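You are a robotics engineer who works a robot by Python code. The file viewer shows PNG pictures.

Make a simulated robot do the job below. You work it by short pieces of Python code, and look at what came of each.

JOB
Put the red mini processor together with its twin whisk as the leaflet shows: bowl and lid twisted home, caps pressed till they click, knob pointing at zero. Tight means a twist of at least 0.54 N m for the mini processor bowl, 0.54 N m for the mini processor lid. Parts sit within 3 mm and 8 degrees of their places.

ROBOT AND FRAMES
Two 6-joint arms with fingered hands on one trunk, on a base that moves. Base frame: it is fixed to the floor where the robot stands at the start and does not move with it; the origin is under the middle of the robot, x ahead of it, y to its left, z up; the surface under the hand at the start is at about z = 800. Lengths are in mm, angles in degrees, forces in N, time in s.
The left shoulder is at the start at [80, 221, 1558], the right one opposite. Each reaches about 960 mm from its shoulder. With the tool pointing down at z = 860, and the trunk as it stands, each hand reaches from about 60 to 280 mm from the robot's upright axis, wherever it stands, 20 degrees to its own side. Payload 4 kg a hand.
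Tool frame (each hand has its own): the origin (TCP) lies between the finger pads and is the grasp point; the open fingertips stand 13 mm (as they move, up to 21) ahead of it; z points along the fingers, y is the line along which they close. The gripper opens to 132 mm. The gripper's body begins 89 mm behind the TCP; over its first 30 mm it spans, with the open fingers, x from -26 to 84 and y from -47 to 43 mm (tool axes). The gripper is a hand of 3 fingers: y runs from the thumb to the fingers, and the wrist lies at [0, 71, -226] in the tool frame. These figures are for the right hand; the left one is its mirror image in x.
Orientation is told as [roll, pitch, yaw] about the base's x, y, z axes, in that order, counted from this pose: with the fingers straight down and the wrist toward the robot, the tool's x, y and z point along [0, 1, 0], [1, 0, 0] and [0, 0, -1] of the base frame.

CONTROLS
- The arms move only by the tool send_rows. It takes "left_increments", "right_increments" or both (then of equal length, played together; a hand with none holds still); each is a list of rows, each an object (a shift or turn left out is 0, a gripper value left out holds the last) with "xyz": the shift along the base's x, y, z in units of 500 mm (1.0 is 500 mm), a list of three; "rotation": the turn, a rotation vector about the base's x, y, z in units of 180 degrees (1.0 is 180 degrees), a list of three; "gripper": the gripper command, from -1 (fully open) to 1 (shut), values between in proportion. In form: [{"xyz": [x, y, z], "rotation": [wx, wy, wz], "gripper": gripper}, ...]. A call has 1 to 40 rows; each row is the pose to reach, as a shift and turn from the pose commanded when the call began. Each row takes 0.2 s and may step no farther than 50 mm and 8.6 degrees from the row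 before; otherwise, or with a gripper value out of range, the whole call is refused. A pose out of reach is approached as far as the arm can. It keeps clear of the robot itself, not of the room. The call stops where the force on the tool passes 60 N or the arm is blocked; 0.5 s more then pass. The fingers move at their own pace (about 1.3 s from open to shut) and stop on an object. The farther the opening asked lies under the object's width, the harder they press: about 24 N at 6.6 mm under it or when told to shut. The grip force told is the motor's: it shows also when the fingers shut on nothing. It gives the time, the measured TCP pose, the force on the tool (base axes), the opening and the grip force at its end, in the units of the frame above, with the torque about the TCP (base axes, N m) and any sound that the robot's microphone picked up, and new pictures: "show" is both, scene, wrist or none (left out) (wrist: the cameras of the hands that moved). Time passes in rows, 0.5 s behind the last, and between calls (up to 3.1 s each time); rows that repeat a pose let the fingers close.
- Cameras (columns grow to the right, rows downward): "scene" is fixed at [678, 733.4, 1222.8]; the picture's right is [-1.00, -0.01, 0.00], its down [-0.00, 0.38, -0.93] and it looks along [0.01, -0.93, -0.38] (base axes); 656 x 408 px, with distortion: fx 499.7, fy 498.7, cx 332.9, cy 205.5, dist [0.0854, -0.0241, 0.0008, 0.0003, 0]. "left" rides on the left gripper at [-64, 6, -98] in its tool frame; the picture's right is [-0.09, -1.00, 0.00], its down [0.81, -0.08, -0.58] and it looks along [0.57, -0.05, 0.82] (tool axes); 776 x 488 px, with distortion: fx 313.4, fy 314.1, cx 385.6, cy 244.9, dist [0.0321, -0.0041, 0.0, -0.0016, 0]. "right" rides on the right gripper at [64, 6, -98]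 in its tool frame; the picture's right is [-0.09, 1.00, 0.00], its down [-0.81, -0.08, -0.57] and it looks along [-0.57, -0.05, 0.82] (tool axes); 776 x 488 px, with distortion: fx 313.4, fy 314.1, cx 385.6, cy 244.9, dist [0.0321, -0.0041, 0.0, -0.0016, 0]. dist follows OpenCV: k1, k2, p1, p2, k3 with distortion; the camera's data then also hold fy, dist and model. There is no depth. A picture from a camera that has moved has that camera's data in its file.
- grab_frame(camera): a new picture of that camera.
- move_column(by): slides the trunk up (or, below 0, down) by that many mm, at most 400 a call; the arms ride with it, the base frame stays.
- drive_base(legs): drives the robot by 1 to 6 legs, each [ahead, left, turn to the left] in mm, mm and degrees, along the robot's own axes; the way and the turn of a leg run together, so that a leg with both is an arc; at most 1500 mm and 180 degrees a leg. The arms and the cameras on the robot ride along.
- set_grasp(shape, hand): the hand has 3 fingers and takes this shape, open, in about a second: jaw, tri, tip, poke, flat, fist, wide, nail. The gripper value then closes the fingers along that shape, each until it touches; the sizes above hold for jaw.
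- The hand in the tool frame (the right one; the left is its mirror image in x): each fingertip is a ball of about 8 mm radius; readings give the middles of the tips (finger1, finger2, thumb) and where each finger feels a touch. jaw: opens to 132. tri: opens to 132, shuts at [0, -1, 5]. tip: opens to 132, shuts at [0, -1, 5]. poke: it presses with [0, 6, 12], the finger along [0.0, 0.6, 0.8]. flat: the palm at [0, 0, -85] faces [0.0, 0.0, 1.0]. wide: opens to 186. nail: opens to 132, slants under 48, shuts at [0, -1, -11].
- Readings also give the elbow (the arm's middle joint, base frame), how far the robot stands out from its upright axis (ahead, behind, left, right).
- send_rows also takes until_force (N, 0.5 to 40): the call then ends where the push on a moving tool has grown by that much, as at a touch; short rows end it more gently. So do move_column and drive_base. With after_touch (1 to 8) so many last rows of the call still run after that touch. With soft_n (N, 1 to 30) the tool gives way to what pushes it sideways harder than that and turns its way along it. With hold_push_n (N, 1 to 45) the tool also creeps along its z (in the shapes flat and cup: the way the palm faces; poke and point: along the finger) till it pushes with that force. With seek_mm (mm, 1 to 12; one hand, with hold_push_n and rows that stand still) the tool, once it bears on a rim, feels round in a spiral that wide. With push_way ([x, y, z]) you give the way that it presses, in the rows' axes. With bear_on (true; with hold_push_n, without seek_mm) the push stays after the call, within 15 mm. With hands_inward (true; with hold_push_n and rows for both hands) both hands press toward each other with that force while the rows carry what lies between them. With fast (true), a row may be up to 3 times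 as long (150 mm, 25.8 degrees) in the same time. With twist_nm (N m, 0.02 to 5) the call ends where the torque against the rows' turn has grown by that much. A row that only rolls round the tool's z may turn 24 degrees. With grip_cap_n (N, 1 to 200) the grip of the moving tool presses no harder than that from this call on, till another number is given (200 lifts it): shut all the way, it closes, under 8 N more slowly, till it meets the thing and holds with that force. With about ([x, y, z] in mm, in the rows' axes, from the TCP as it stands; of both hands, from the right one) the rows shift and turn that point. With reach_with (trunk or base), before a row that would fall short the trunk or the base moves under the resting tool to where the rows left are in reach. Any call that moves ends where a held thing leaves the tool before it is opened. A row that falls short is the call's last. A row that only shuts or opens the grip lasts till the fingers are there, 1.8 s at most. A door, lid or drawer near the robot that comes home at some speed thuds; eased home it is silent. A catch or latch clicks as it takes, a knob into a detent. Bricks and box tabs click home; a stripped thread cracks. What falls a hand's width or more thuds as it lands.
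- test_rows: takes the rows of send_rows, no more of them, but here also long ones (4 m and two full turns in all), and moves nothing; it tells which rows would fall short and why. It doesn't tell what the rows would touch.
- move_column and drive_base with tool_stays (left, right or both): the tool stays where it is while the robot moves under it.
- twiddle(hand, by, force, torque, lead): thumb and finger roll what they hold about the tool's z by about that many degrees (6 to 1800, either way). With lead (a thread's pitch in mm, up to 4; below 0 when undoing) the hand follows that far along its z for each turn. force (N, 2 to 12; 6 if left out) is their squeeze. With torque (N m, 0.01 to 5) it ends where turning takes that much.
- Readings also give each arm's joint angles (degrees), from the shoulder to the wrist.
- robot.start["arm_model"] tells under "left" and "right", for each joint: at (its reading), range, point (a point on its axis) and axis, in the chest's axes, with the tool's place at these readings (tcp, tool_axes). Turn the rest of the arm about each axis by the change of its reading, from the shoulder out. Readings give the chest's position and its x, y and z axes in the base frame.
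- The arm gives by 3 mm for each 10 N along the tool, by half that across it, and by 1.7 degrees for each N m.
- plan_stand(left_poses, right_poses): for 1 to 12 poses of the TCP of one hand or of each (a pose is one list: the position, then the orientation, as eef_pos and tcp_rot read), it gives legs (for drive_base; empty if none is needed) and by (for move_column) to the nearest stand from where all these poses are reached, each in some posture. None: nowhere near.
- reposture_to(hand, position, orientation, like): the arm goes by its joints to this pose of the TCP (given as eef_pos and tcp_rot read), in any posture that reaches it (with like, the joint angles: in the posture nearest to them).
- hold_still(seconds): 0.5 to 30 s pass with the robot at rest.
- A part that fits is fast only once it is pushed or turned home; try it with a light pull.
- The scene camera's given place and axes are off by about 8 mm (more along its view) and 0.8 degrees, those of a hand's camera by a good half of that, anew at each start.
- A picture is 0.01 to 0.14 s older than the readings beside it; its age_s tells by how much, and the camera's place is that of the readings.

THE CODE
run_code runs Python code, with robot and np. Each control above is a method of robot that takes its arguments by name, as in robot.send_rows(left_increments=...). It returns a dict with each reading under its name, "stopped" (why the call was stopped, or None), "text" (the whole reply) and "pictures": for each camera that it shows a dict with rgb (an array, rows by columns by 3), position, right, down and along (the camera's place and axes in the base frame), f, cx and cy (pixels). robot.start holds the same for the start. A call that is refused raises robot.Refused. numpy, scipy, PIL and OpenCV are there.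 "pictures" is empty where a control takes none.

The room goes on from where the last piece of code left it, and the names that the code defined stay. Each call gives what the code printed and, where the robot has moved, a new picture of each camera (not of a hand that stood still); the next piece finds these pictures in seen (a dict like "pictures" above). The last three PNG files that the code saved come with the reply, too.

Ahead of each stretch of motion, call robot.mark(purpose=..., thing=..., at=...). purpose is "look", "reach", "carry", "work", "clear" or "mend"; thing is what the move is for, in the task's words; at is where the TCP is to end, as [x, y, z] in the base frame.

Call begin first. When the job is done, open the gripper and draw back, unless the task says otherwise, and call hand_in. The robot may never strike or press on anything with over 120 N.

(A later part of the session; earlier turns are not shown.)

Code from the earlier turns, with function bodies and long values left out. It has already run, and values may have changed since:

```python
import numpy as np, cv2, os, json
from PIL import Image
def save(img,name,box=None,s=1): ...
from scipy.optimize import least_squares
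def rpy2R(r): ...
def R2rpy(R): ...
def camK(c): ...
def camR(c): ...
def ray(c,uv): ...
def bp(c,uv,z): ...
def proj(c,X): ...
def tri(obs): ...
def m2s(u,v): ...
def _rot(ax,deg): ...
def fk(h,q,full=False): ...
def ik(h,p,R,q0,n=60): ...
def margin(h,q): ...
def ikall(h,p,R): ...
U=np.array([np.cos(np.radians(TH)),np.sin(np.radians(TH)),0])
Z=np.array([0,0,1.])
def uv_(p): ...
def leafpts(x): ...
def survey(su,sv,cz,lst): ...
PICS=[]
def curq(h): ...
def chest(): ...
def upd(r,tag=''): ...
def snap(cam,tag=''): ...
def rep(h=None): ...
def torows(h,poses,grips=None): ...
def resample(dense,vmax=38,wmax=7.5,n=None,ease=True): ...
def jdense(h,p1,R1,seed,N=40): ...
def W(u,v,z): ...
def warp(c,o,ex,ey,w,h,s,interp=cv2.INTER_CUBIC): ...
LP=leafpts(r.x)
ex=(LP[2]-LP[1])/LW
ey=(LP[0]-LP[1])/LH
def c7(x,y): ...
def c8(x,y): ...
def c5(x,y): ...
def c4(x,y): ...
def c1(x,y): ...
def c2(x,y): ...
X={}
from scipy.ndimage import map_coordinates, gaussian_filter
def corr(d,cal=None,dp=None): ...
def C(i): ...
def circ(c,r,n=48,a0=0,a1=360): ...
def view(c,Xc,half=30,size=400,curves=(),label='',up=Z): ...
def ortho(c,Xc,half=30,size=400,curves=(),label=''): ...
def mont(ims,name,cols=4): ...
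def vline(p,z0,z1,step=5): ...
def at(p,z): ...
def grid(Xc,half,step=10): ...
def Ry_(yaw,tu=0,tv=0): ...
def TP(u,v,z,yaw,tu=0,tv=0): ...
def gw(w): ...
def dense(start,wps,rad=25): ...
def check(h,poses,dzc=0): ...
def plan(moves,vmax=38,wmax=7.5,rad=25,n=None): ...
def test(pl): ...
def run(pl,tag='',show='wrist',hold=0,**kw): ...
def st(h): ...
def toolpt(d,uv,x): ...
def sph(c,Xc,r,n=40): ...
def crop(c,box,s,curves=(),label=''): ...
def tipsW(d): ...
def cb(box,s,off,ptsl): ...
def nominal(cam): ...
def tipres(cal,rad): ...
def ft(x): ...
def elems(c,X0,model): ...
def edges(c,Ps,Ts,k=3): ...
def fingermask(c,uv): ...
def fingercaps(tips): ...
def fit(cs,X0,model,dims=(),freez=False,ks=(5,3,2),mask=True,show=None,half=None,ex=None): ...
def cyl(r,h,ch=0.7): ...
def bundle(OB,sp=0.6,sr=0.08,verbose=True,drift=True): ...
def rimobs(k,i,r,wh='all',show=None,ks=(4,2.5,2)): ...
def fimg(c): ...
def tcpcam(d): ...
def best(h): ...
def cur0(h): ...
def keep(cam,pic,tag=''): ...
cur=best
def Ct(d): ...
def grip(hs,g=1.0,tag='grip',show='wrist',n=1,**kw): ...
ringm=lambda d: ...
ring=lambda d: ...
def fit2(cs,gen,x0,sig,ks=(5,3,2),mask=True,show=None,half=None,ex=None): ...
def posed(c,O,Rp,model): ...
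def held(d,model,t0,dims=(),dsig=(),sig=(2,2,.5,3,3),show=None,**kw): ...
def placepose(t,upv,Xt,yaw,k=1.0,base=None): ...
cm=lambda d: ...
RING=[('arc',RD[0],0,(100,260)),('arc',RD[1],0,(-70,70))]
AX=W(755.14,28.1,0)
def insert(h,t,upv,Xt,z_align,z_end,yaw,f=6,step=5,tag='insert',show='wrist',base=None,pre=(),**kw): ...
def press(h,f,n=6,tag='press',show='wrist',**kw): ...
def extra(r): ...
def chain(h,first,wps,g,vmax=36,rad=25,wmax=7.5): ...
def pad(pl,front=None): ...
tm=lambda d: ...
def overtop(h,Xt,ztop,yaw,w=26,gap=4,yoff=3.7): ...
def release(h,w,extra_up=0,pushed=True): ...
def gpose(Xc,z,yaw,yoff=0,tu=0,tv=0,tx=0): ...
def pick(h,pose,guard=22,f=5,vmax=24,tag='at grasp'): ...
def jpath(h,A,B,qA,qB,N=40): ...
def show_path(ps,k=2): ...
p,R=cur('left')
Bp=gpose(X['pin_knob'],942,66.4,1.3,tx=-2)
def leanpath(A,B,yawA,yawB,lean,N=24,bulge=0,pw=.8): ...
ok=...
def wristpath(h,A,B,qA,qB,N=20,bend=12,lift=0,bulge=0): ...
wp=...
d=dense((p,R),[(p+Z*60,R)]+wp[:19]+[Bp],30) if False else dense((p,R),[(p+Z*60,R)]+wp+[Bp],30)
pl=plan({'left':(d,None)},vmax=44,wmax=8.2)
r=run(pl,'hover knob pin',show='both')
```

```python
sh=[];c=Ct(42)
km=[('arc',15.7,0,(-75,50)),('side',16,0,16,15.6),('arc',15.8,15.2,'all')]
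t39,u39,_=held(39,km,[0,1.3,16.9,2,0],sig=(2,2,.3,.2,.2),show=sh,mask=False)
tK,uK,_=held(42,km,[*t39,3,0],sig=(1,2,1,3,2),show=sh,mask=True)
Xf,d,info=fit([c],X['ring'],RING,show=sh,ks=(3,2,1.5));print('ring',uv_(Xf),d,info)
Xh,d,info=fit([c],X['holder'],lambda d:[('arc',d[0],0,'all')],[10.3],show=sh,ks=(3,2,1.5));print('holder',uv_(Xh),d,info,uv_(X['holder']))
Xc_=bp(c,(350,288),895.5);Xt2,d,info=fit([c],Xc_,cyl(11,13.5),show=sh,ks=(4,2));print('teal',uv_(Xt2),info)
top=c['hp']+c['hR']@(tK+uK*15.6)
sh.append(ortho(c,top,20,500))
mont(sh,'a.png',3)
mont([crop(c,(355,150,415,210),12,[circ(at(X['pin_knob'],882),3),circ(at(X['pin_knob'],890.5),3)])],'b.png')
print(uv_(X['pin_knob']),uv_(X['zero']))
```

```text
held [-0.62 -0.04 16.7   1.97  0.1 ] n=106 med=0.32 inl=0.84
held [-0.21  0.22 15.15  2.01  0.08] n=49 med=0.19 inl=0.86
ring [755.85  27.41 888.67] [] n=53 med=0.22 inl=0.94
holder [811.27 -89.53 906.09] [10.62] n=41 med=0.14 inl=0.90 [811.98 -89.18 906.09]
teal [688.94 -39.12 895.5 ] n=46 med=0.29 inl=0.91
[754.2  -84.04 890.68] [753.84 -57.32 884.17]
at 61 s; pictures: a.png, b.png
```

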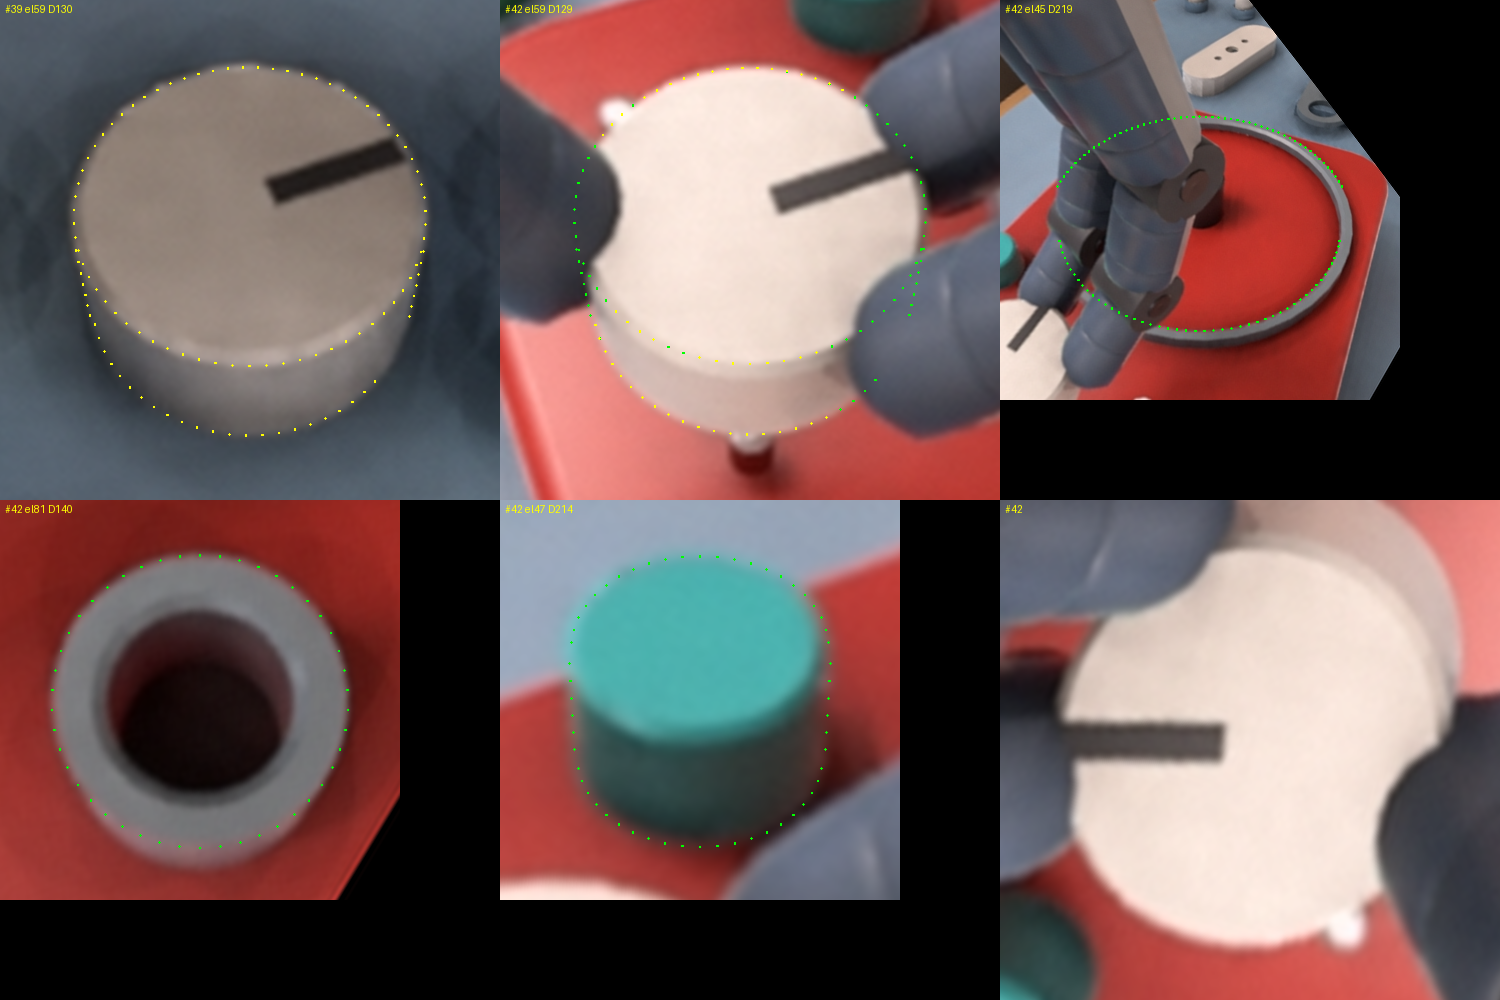

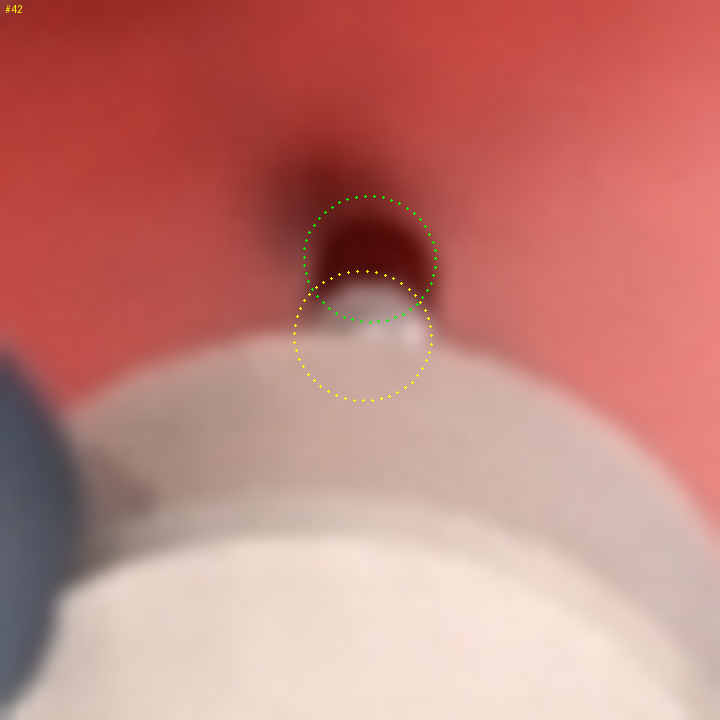

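```python
r=insert('left',tK,uK,W(753.5,-84.1,0),897,879,67.1,f=5,step=4.5)
p,R=cur('left');zb=(p+R@tK)[2]
if zb<886.5:
    robot.mark(purpose='work',thing='knob',at=list(at(X['pin_knob'],896)))
    r=press('left',20,6);p,R=cur('left');print(uv_(p+R@tK));print(r['left_fingertips'],r.get('left_touch'))
```

```text
pic 43 left insert
  >> heard: snap
  left uvz [754.1 -84.6 898.9] rpy [-0.3 -2.1 67.2] F [-2.4 -1.7 -0.4] T [-0.05 -0.02  0.03] w 23.7 g 24.0 q [-30.  42.  52.  38. -88.  98.] cz 1398.9 t 63.6 stop: stopped in row 11 (left hand): the force on the tool changed by as much as was asked; the commanded pose now lies on the row's line, as far along as the tool got
  part at [754.67 -83.95 883.72]
  pic 44 left press
  >> left_mean force: [-3.31, 1.85, 14.33] | right_mean force: [-0.1, -0.11, 0.11]
  left uvz [754.4 -85.  897.5] rpy [-0.6 -1.9 67.1] F [-5.6  0.5 20.4] T [-0.02 -0.03  0.  ] w 24.8 g 23.8 q [-30.  42.  50.  38. -87.  97.] cz 1399.7 t 64.9 stop: None
[755.   -84.52 882.34]
[[-12.5, 16.7, 4.7], [11.8, 18.2, 4.0], [-0.6, -18.4, 2.8]] [[-8.6, 13.5, 4.8], [8.5, 14.1, 4.5], [0.0, -15.3, 3.7]]
at 65 s; pictures: scene, left
```

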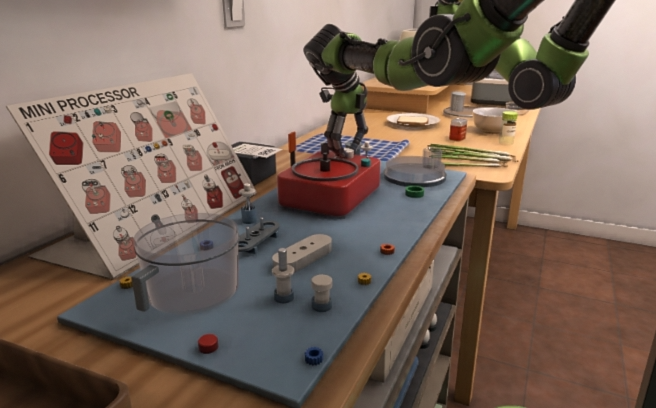

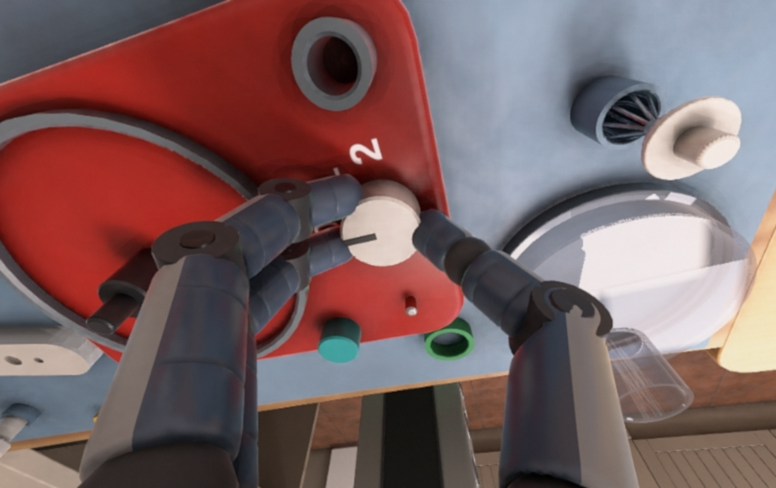

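```python
Bw=W(778,445,812)
cv_=[circ(at(Bw,812),64,90),circ(at(Bw,910),68,90),vline(Bw,812,912,10)]
mont([view(C(i),at(Bw,860),110,600,cv_) for i in (3,5,4,7,9,33)],'a.png',3)
```

```text
at 65 s; pictures: a.png
```

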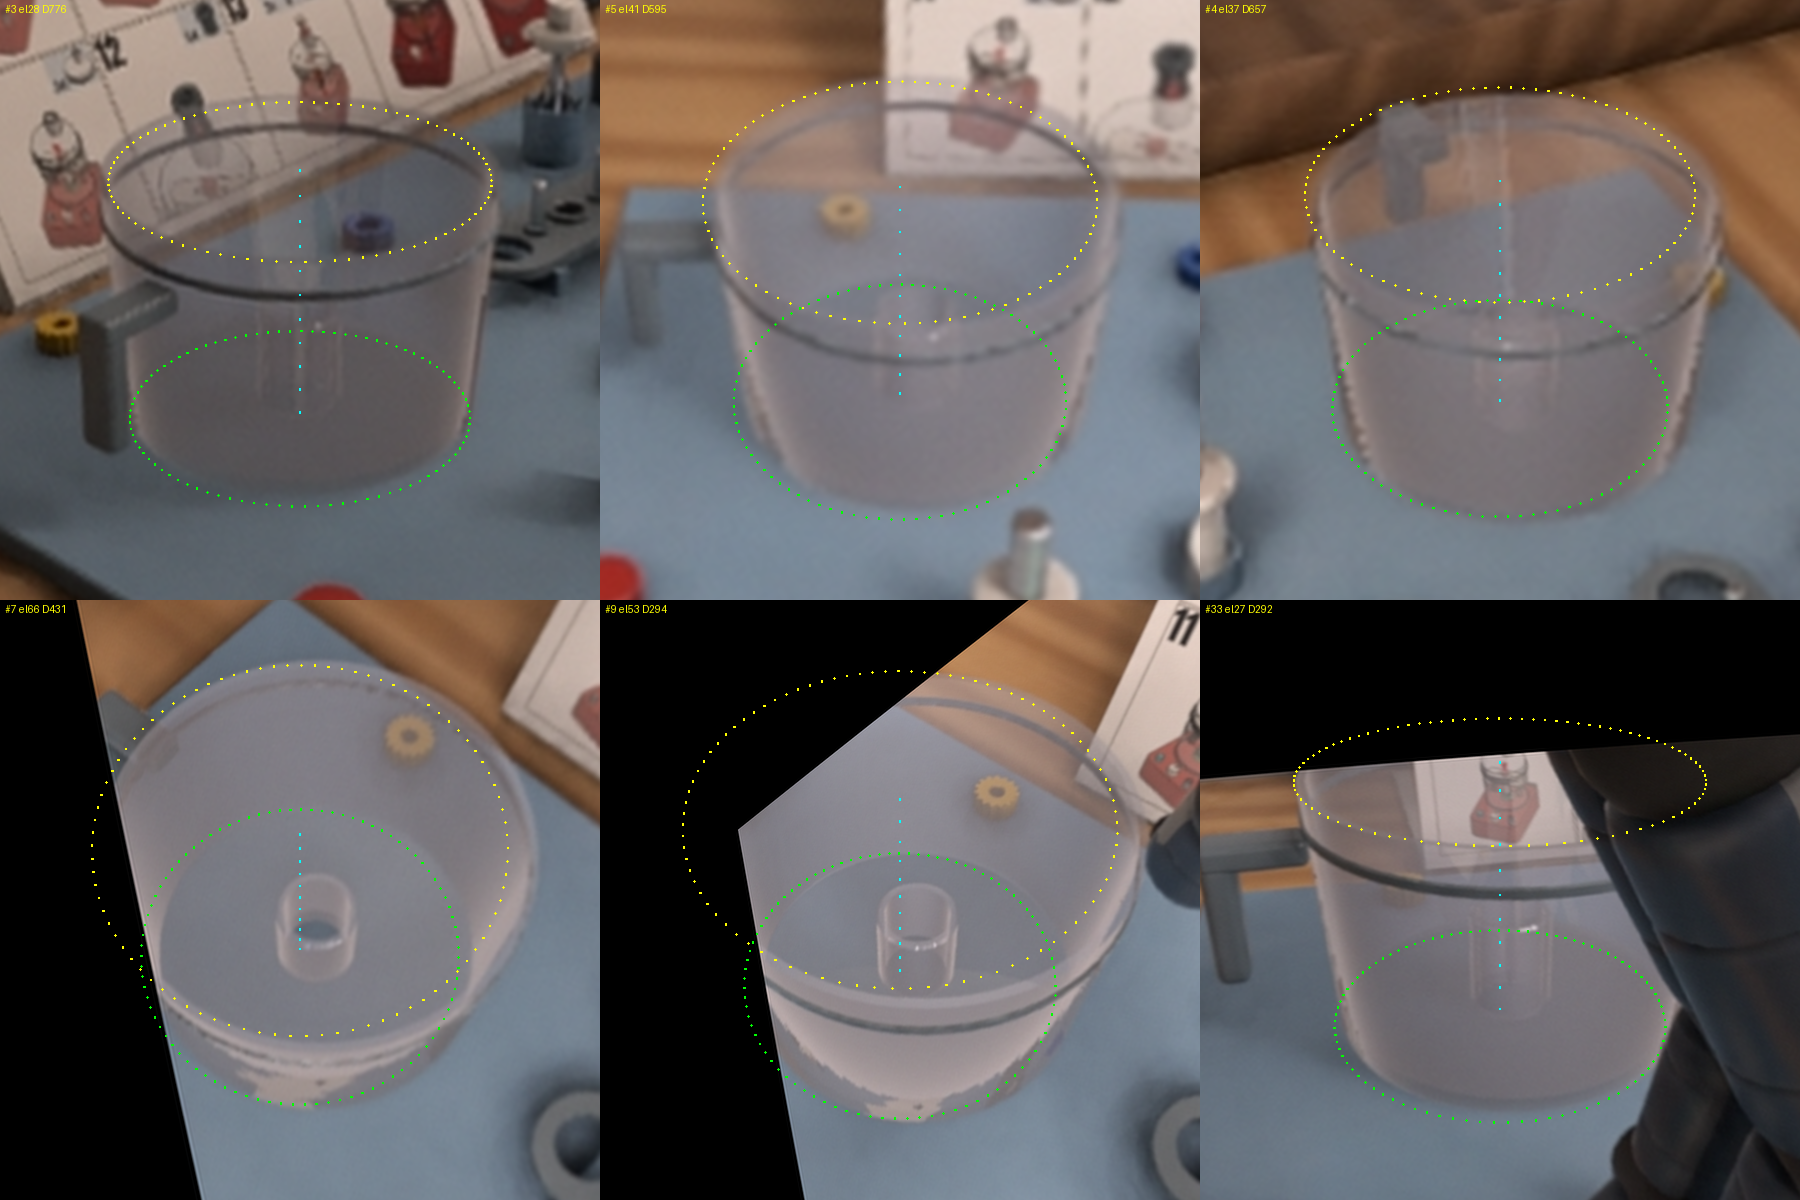

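```python
_edges=edges
def valleys(c,Ps,Ts,k=3,wd=2.0):
    uv=proj(c,Ps);t=proj(c,Ps+Ts*.1)-uv;t/=np.linalg.norm(t,axis=1)[:,None];n=np.c_[-t[:,1],t[:,0]]
    D=np.linalg.norm(Ps-c['position'],axis=1).mean();m=int(max(wd,2.2*c['f']/D)*4)
    s=np.arange(-k*4-m,k*4+m+1)*.25;im=fimg(c).mean(2);prof=0
    for o in (-2,-1,0,1,2):
        q=uv[:,None]+s[None,:,None]*n[:,None]+o*t[:,None]*.8;prof=prof+map_coordinates(im,[q[...,1],q[...,0]],order=1,mode='nearest')/5
    g=np.minimum(prof[:,2*m:],prof[:,:-2*m])*.5+(prof[:,2*m:]+prof[:,:-2*m])*.25-prof[:,m:-m];sm=s[m:-m];j=np.argmax(g,1);b=g[np.arange(len(j)),j]
    ok=(j>0)&(j<len(sm)-1)&(b>5)&(uv[:,0]>2)&(uv[:,1]>2)&(uv[:,0]<im.shape[1]-3)&(uv[:,1]<im.shape[0]-3)
    return uv+sm[j][:,None]*n,n,ok
def vfit(*a,**k):
    global edges
    edges=valleys
    try: return fit(*a,**k)
    finally: edges=_edges
sh=[]
Xb,d,info=vfit([C(i) for i in (3,5,4,9,33,21)],W(781,439,897),lambda d:[('arc',d[0],0,'all')],[71],freez=True,ks=(4,2,2),show=sh);print(uv_(Xb),d,info);BR=d[0]
mont(sh,'a.png',3)
hp_=[(C(3),(50+305/3.5,120+545/3.5))]
cv_=[circ(at(Xb,812),63,90),circ(at(Xb,907),70,90),vline(Xb,812,912,10)]
mont([ortho(C(i),at(Xb,890),130,600,[grid(at(Xb,890),130,20)]) for i in (3,5,33,14,13,4)],'b.png',3)
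```

```text
[781.1  439.12 894.47] [71.44] n=440 med=0.45 inl=0.69
at 65 s; pictures: a.png, b.png
```

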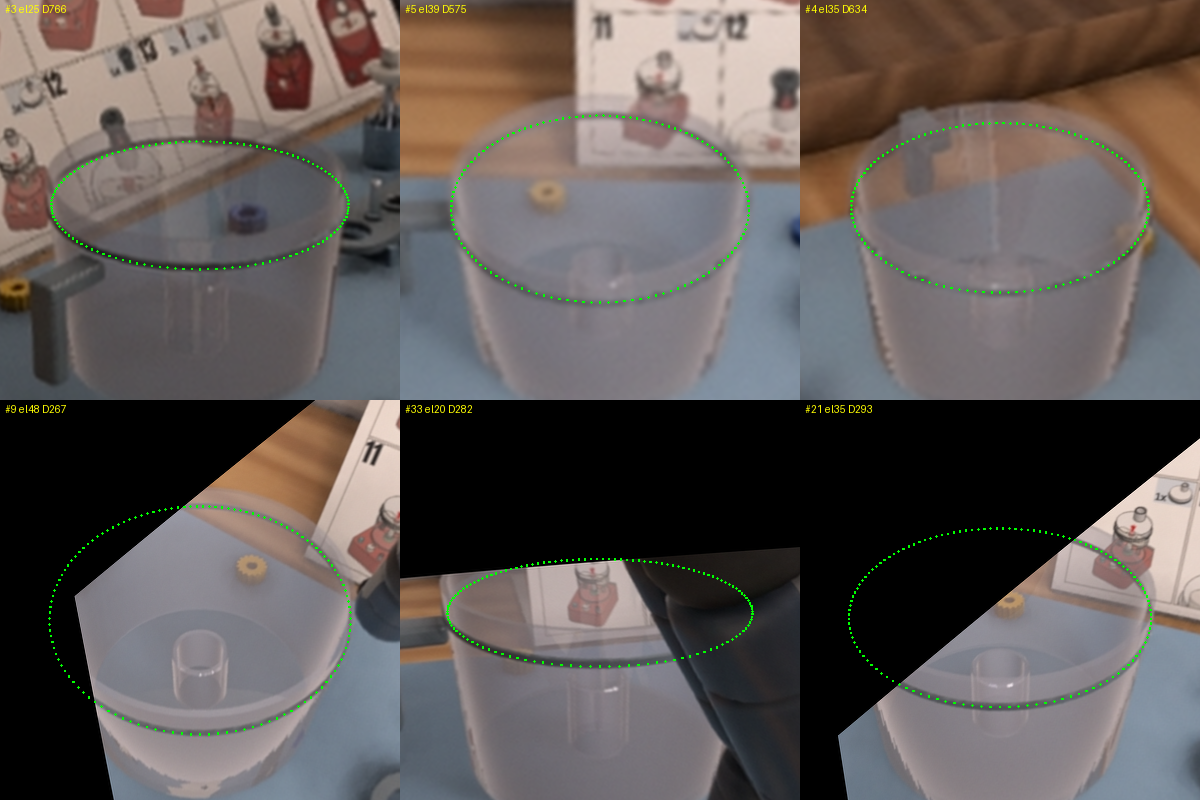

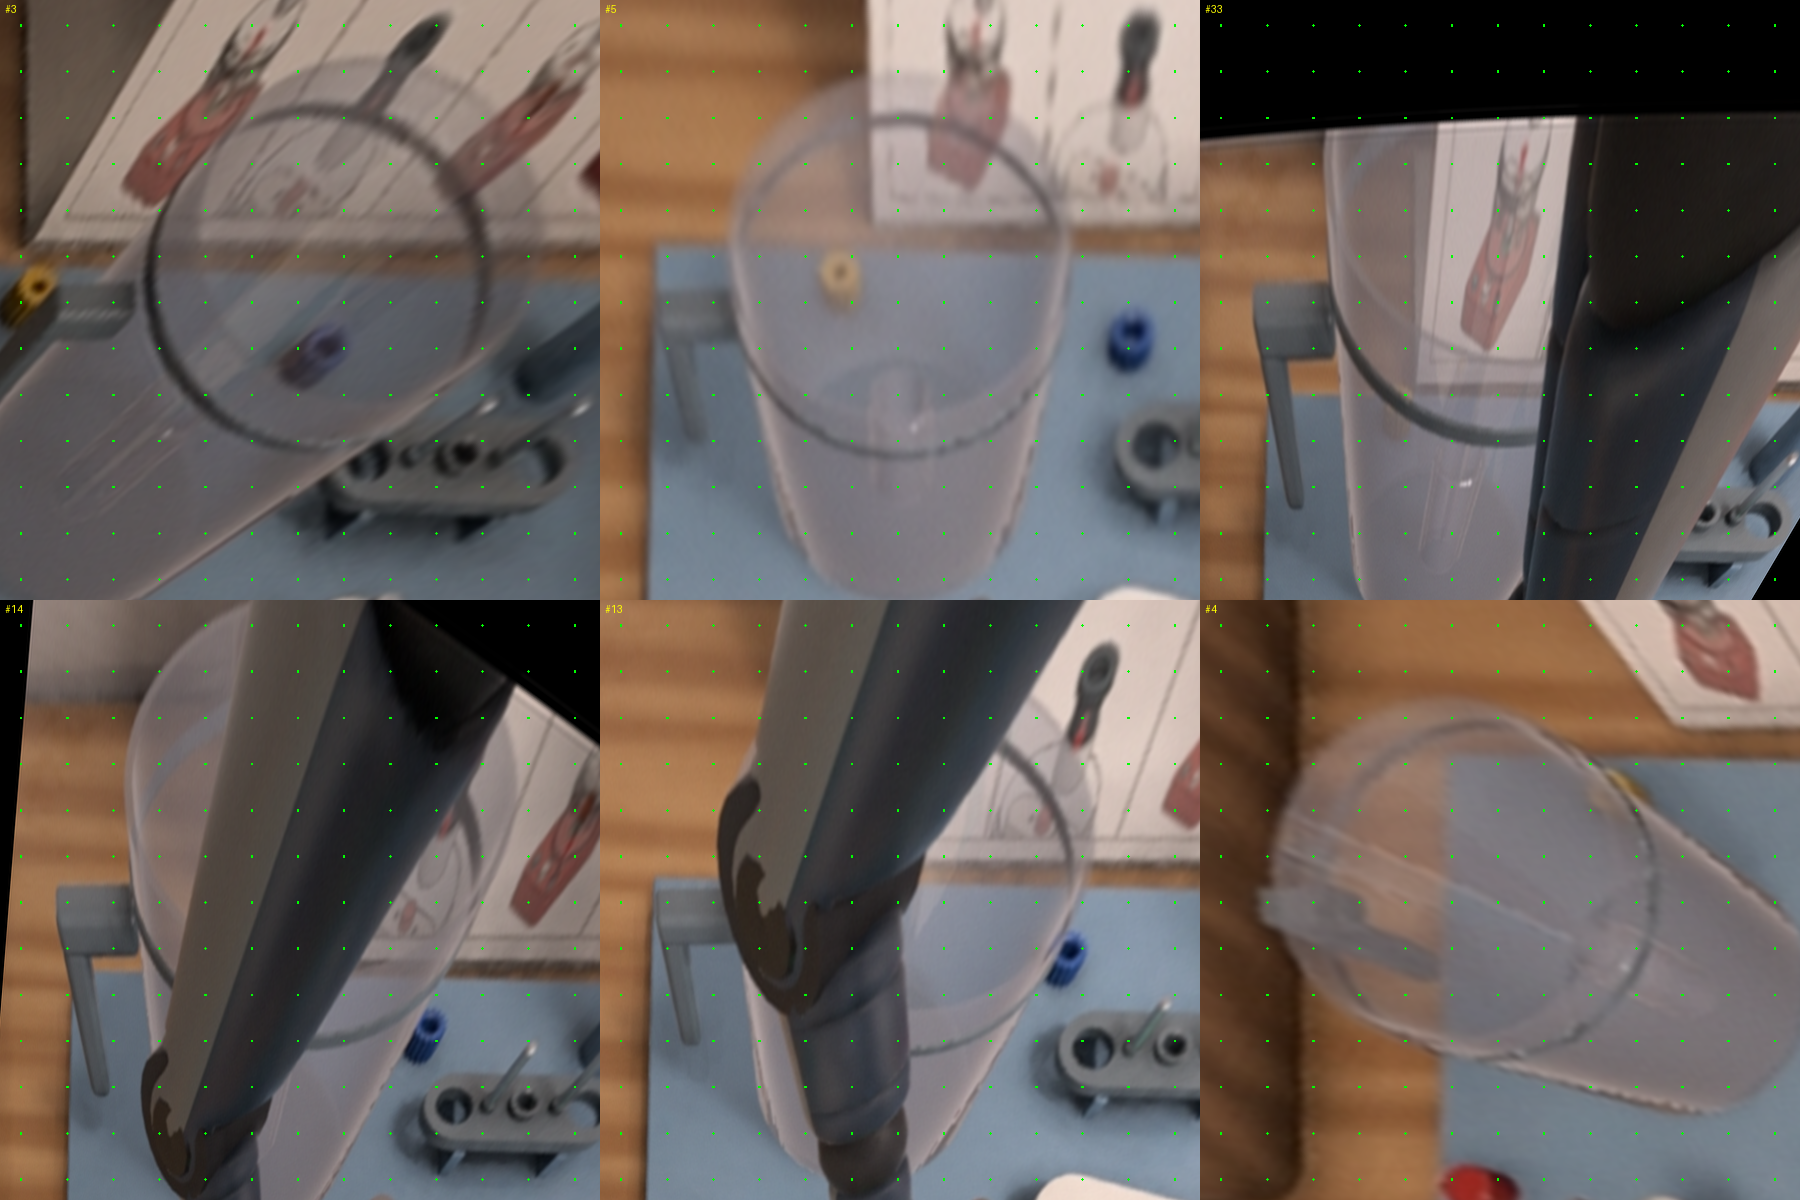

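```python
def cell(c,col,row,s=6):
    return Image.fromarray(warp(c,LP[1]+ex*(9+78.5*col)+ey*(30+86*row),ex,ey,82,90,s))
ims=[cell(C(i),2,0) for i in (7,12,15)]+[cell(C(i),0,2) for i in (33,12,20)]
mont(ims,'a.png',3)
ims=[cell(C(i),c_,r_) for i,c_,r_ in ((12,3,0),(12,4,0),(12,1,1),(15,1,2),(16,4,2),(16,3,2))]
mont(ims,'b.png',3)
```

```text
at 65 s; pictures: a.png, b.png
```

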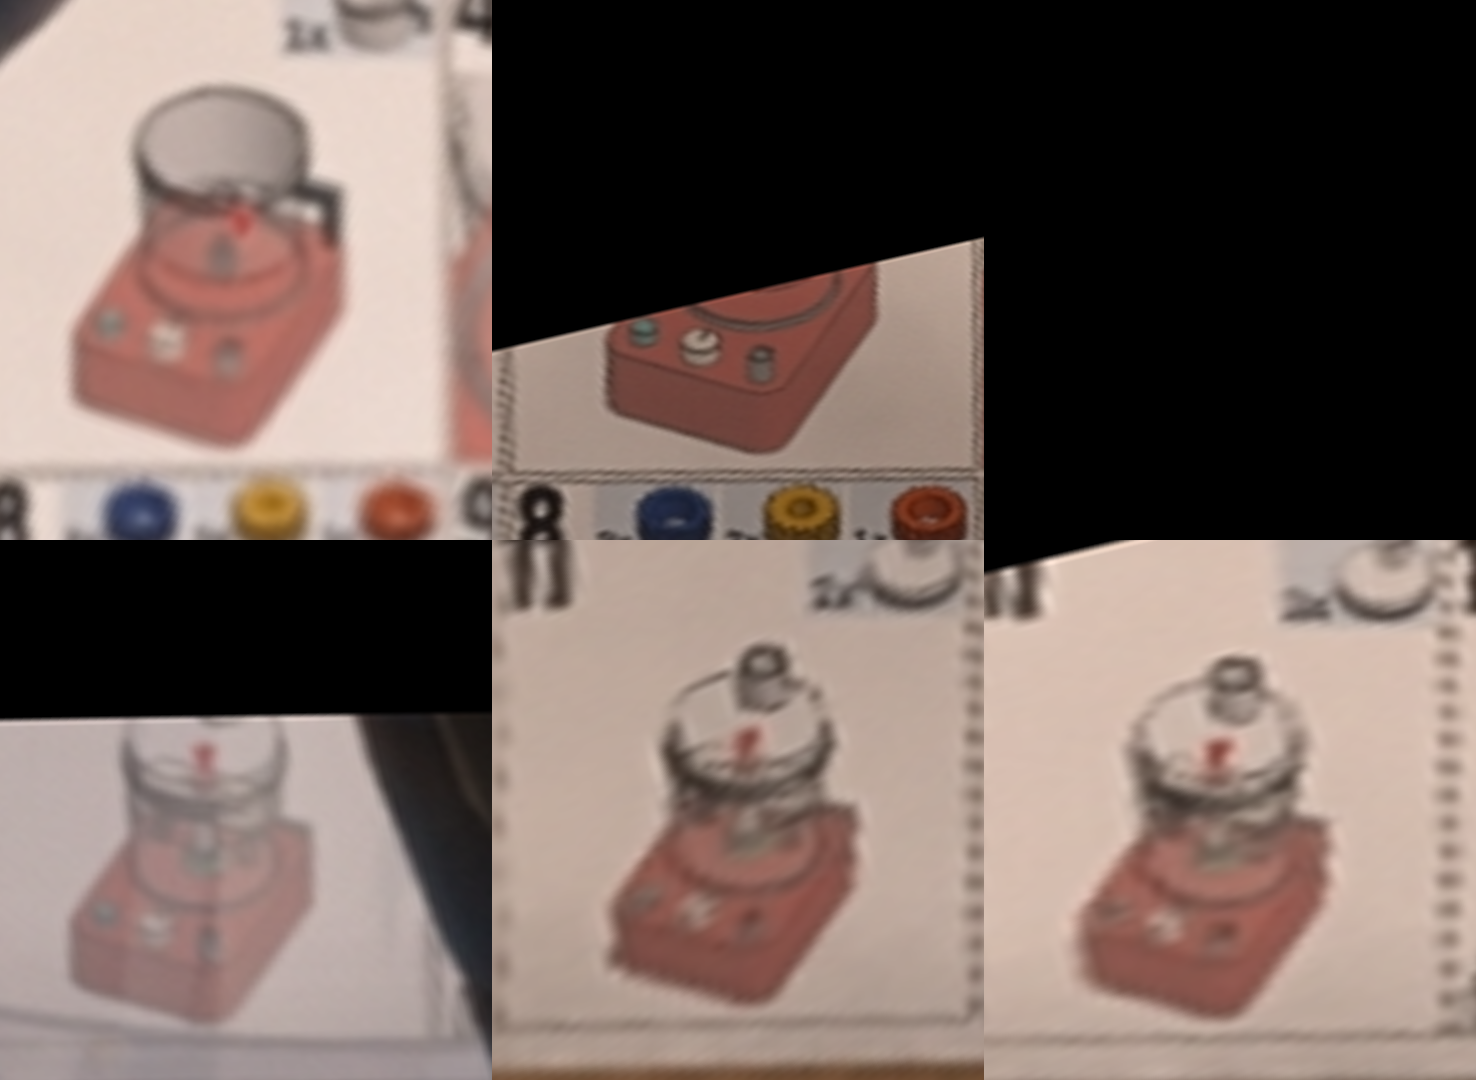

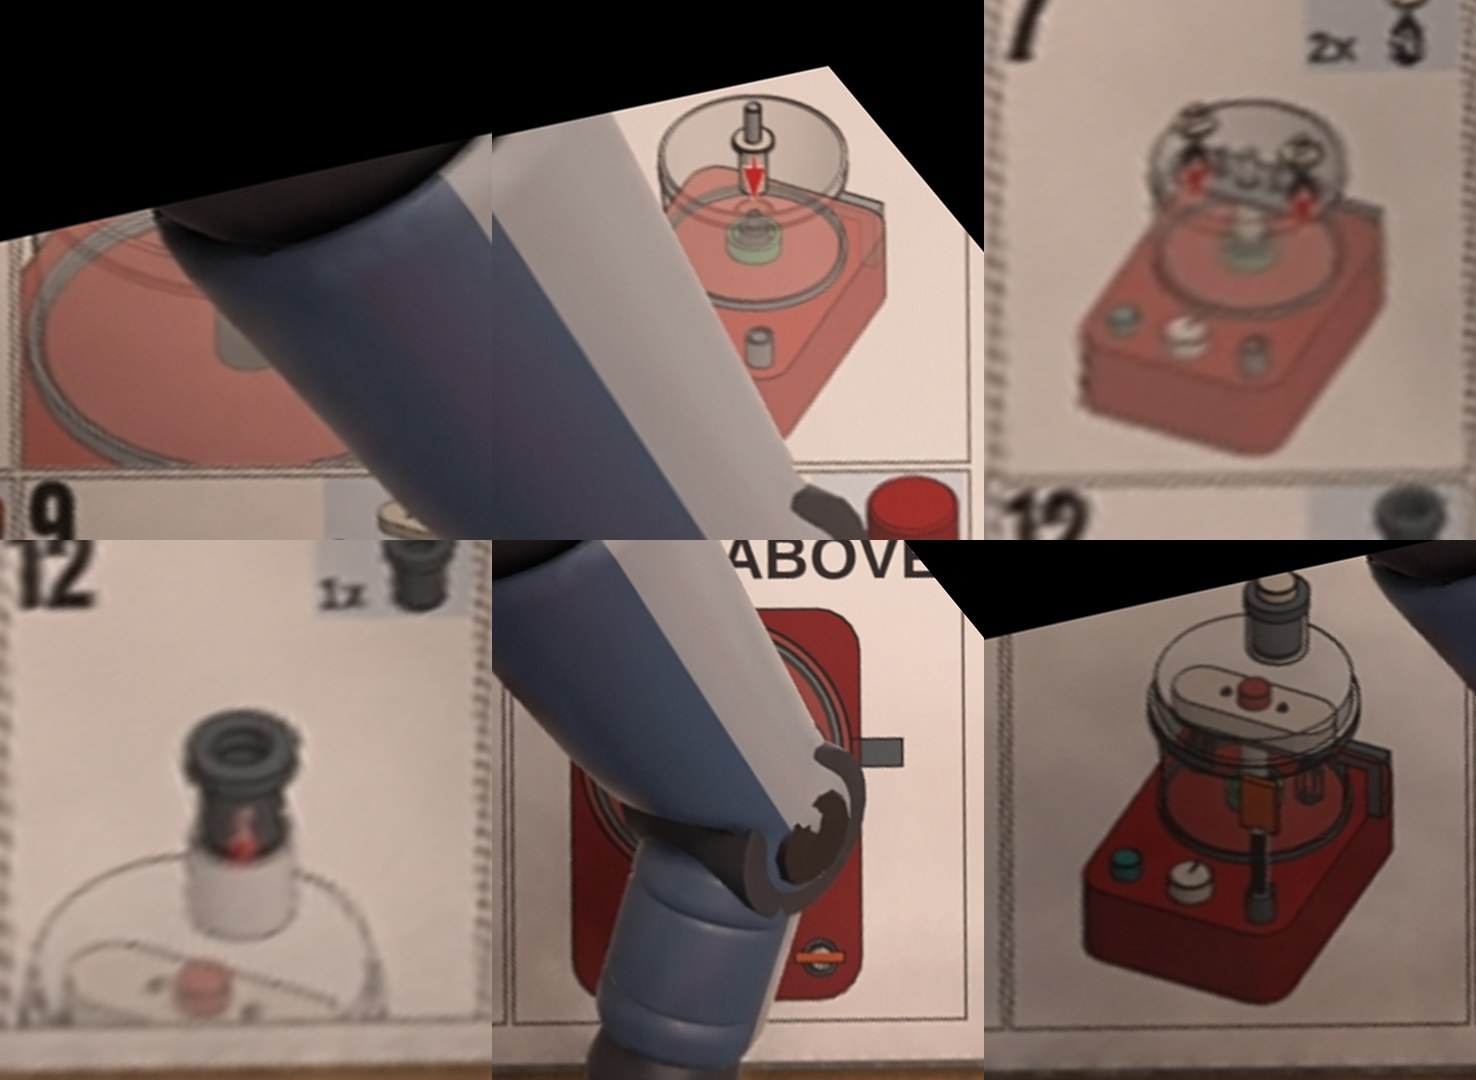

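```python
cp,cR=chest()
for cz in (0,60):
  for yaw in (50,60,90,135,143):
    print(cz,yaw,[(round(margin('left',q))) for z in (947,1000) for q in ikall('left',cR.T@(at(AX,z)-cp-Z*cz),cR.T@Ry_(yaw))])
p,R=cur('left')
ll=chain('left',release('left',36),[(p+Z*85,R),TP(770,120,1000,100),gpose(Xb,985,141)],lambda n:[gw(36)]*3+[-1.]*(n-3),vmax=44,rad=35)
TC=W(688.9,-39.1,895.5)
rr=plan({'right':([gpose(TC,1000,140,1.7),gpose(TC,950,140,1.7)],gw(30))},rad=35)['right']
pl=pad({'left':ll,'right':rr},front='right');print(len(ll[0]),len(rr[0]))
for a,b in list(zip(pl['left'][0],pl['right'][0]))[::2]: print(uv_(a[0]).round(0),uv_(b[0]).round(0),np.linalg.norm(a[0]+a[1]@[0,71,-226]-b[0]-b[1]@[0,71,-226]).round(0))
okk=test(pl)
```

```text
0 50 [2]
0 60 [7, 1]
0 90 [22, 16]
0 135 [12, 10]
0 143 [3, 2]
60 50 [9, 3]
60 60 [14, 8]
60 90 [30, 23]
60 135 [14, 12]
60 143 [5, 3]
19 14
[754. -85. 904.] [ 617. -401. 1066.] 398.0
[754. -85. 908.] [ 617. -401. 1066.] 397.0
[754. -83. 970.] [ 617. -401. 1066.] 378.0
[760. -12. 998.] [ 627. -352. 1058.] 391.0
[ 766.   71. 1005.] [ 640. -288. 1046.] 404.0
[ 771.  154. 1008.] [ 653. -223. 1034.] 416.0
[ 774.  237. 1004.] [ 666. -159. 1022.] 426.0
[ 777.  320. 1000.] [ 679.  -95. 1010.] 437.0
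[780. 400. 996.] [690. -42. 981.] 456.0
[781. 439. 994.] [690. -40. 950.] 489.0
left 19 margin 14 err 0.2 qend [ 22.  28.  90.  34. -95. 130.]
right 19 margin 9 err 0.2 qend [ -21.   12.  107.  -35.  -96. -130.]
every row is in reach
at 65 s; pictures: scene
```

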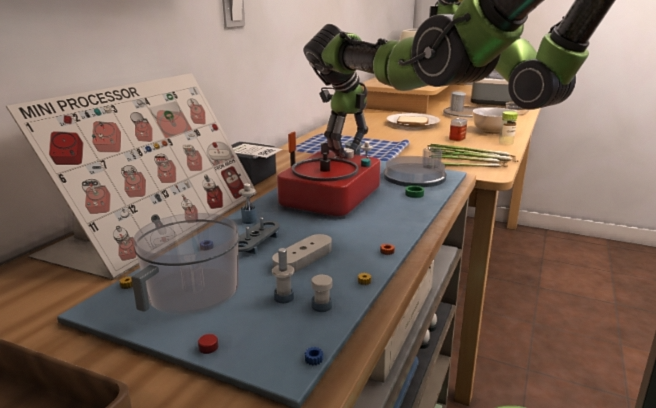

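```python
robot.mark(purpose='mend',thing='teal cap',at=list(at(TC,898)))
r=run(pl,'hover cap/bowl',show='both')
iR=[d['id'] for d in PICS[-3:] if d['cam']=='right'][0];iL=[d['id'] for d in PICS[-3:] if d['cam']=='left'][0]
c=Ct(iR);sh=[]
TC,_,info=fit([c],TC,cyl(11,13.5),show=sh);print('cap',uv_(TC),info)
Xk,_,info=fit([c],at(X['pin_knob'],897.8),cyl(16,15.6),show=sh);print('knob',uv_(Xk),info)
Xf,d,info=fit([c],X['pin_teal'],[('arc',2.9,-.3,'far'),('arc',2.9,-.6,'near')],show=sh,ks=(3,2),mask=False,half=10);print('pin',uv_(Xf),info)
sh.append(ortho(c,Xk,25))
mont(sh,'a.png')
```

```text
pic 45 scene hover cap/bowl
  pic 46 right hover cap/bowl
  pic 47 left hover cap/bowl
  left uvz [780.7 440.2 984.4] rpy [  0.6  -0.3 141. ] F [0.7 0.1 0.6] T [-0.02  0.    0.  ] w 131.7 g 0.1 q [ 22.  27.  91.  34. -95. 130.] cz 1399.6 t 70.2 stop: None
  right uvz [691.9 -39.2 949.9] rpy [  0.1  -0.3 139.9] F [0.4 0.2 0.2] T [-0.01 -0.    0.01] w 29.7 g 0.2 q [ -22.   12.  108.  -35.  -97. -130.] cz 1399.6 t 70.2 stop: None
cap [688.24 -39.53 895.5 ] n=55 med=0.26 inl=0.96
knob [753.32 -84.33 897.8 ] n=77 med=0.20 inl=0.95
pin [701.14 -83.11 890.99] n=23 med=0.20 inl=0.70
at 70 s; pictures: scene, right, left, a.png
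```

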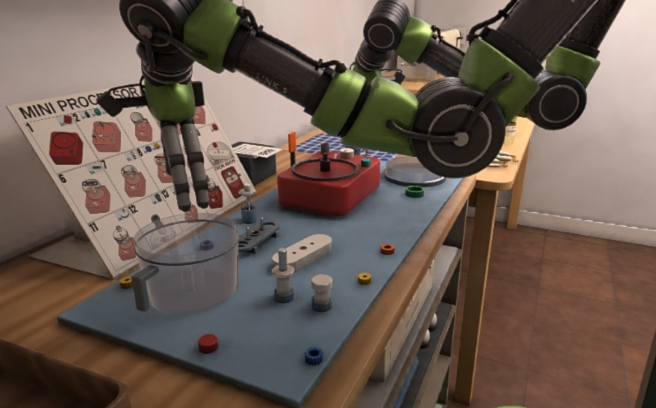

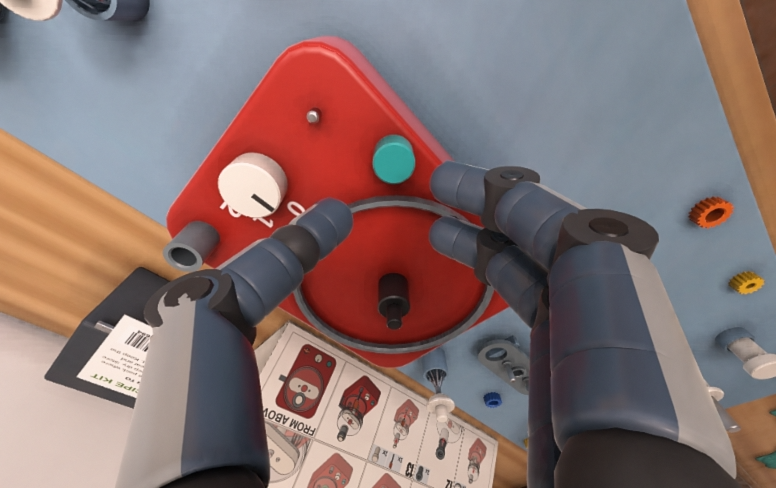

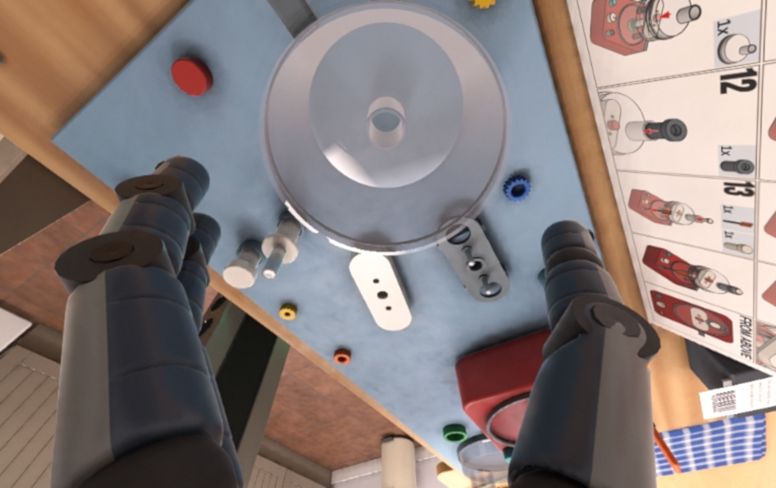

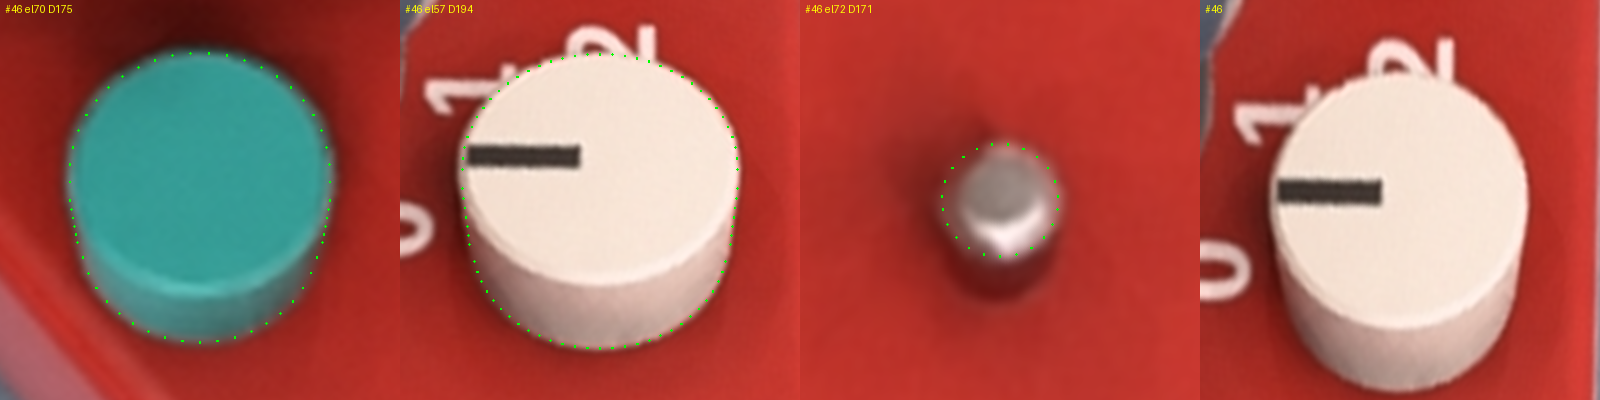

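```python
PINT=Xf
r=pick('right',gpose(TC,897.8,140,1.7,tx=-2.5))
c=Ct(PICS[-1]);Xf,_,info=fit([c],TC,cyl(11,13.5));print(uv_(Xf),info,'tool',c['hR'].T@(Xf-c['hp']));iT=PICS[-1]['id']
if r['stopped'] is None and np.linalg.norm(Xf-TC)<2.5:
    r=grip('right',grip_cap_n=14);print(r.get('right_touch'))
```

```text
right uvz [689.7 -41.5 919.6] rpy [  0.   -2.2 139.8] F [-0.6  0.4 -0.1] T [0.   0.01 0.01] w 29.7 g 0.0 q [ -21.   10.  105.  -32.  -94. -128.] cz 1399.6 t 71.5 stop: None
  pic 48 right at grasp
  right uvz [688.7 -40.6 898.1] rpy [ -0.1  -2.7 140.2] F [ 0.2 -0.1  0.5] T [0.01 0.02 0.02] w 29.7 g 0.1 q [ -20.    9.  103.  -32.  -91. -126.] cz 1399.6 t 73.0 stop: None
   touch None
[687.69 -40.11 895.5 ] n=55 med=0.33 inl=0.87 tool [0.26 1.   2.6 ]
  pic 49 right grip
  >> left_mean force: [-0.1, -0.13, -0.07] | right_mean force: [-0.19, 0.03, 0.05]
  right uvz [688.6 -40.7 897.9] rpy [ -0.1  -2.6 140.2] F [-0.2 -0.1 -0.8] T [-0.01 -0.    0.  ] w 14.6 g 11.5 q [ -20.    9.  103.  -32.  -91. -126.] cz 1399.6 t 74.7 stop: None
   tips [[11.5, 13.6, 4.9], [-12.0, 14.7, 4.9], [0.7, -14.2, 2.9]]
[[6.7, 10.7, 4.4], [-7.8, 10.8, 5.1], [-1.0, -8.5, 4.5]]
at 75 s; pictures: scene, right
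```

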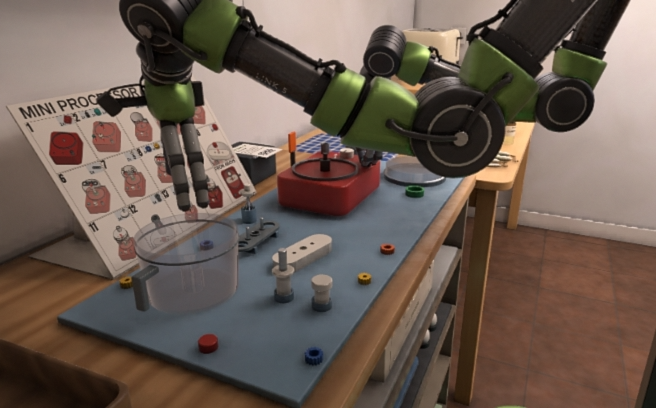

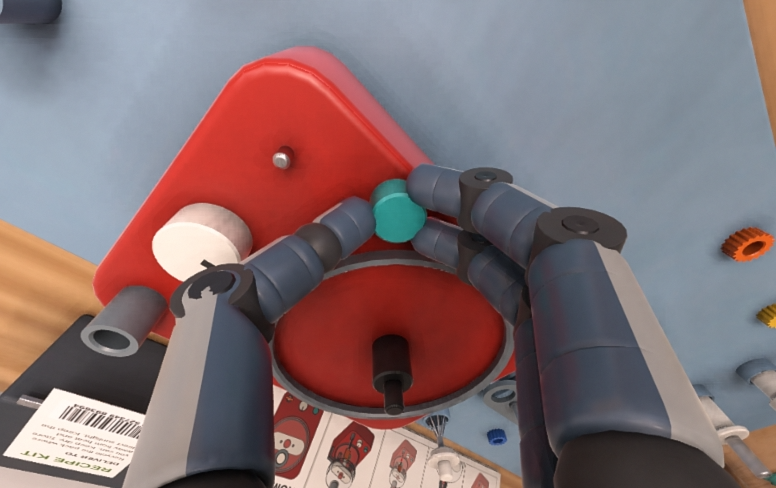

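```python
p,R=cur('right');g=gpose(PINT,934,140,1.3,tx=-2.5)
r=run(plan({'right':([(p+Z*28,R),g],None)},vmax=22,rad=16),'hover pin');sh=[];i=PICS[-1]['id'];c=Ct(i)
tT,uT,_=held(i,[('arc',10.7,0,(-40,75)),('side',10.9,0,10.9,13.5),('arc',10.8,13.2,'all')],[0.2,1.2,15.6,3,0],sig=(1,2,1,3,2),show=sh,mask=True)
Xf,d,info=fit([c],X['pin_teal'],[('arc',2.9,-.3,'far'),('arc',2.9,-.6,'near')],show=sh,ks=(3,2),mask=False,half=10);print('pin',uv_(Xf),info)
Xk,_,info=fit([c],at(X['pin_knob'],897.8),cyl(16,15.6),show=sh);print('knob',uv_(Xk),info)
mont(sh,'a.png')
```

```text
pic 50 right hover pin
  right uvz [702.7 -83.6 934.2] rpy [ -0.1  -2.7 140.2] F [ 0.3 -0.2  0. ] T [-0.02  0.01  0.02] w 14.1 g 14.0 q [ -14.   11.  107.  -30.  -93. -134.] cz 1399.6 t 76.4 stop: None
held [ 0.21  1.76 15.02  3.47 -0.71] n=27 med=0.15 inl=0.96
pin [701.5  -83.28 890.99] n=22 med=0.35 inl=0.73
knob [753.78 -84.55 897.8 ] n=14 med=0.07 inl=1.00
at 76 s; pictures: scene, right, a.png
```

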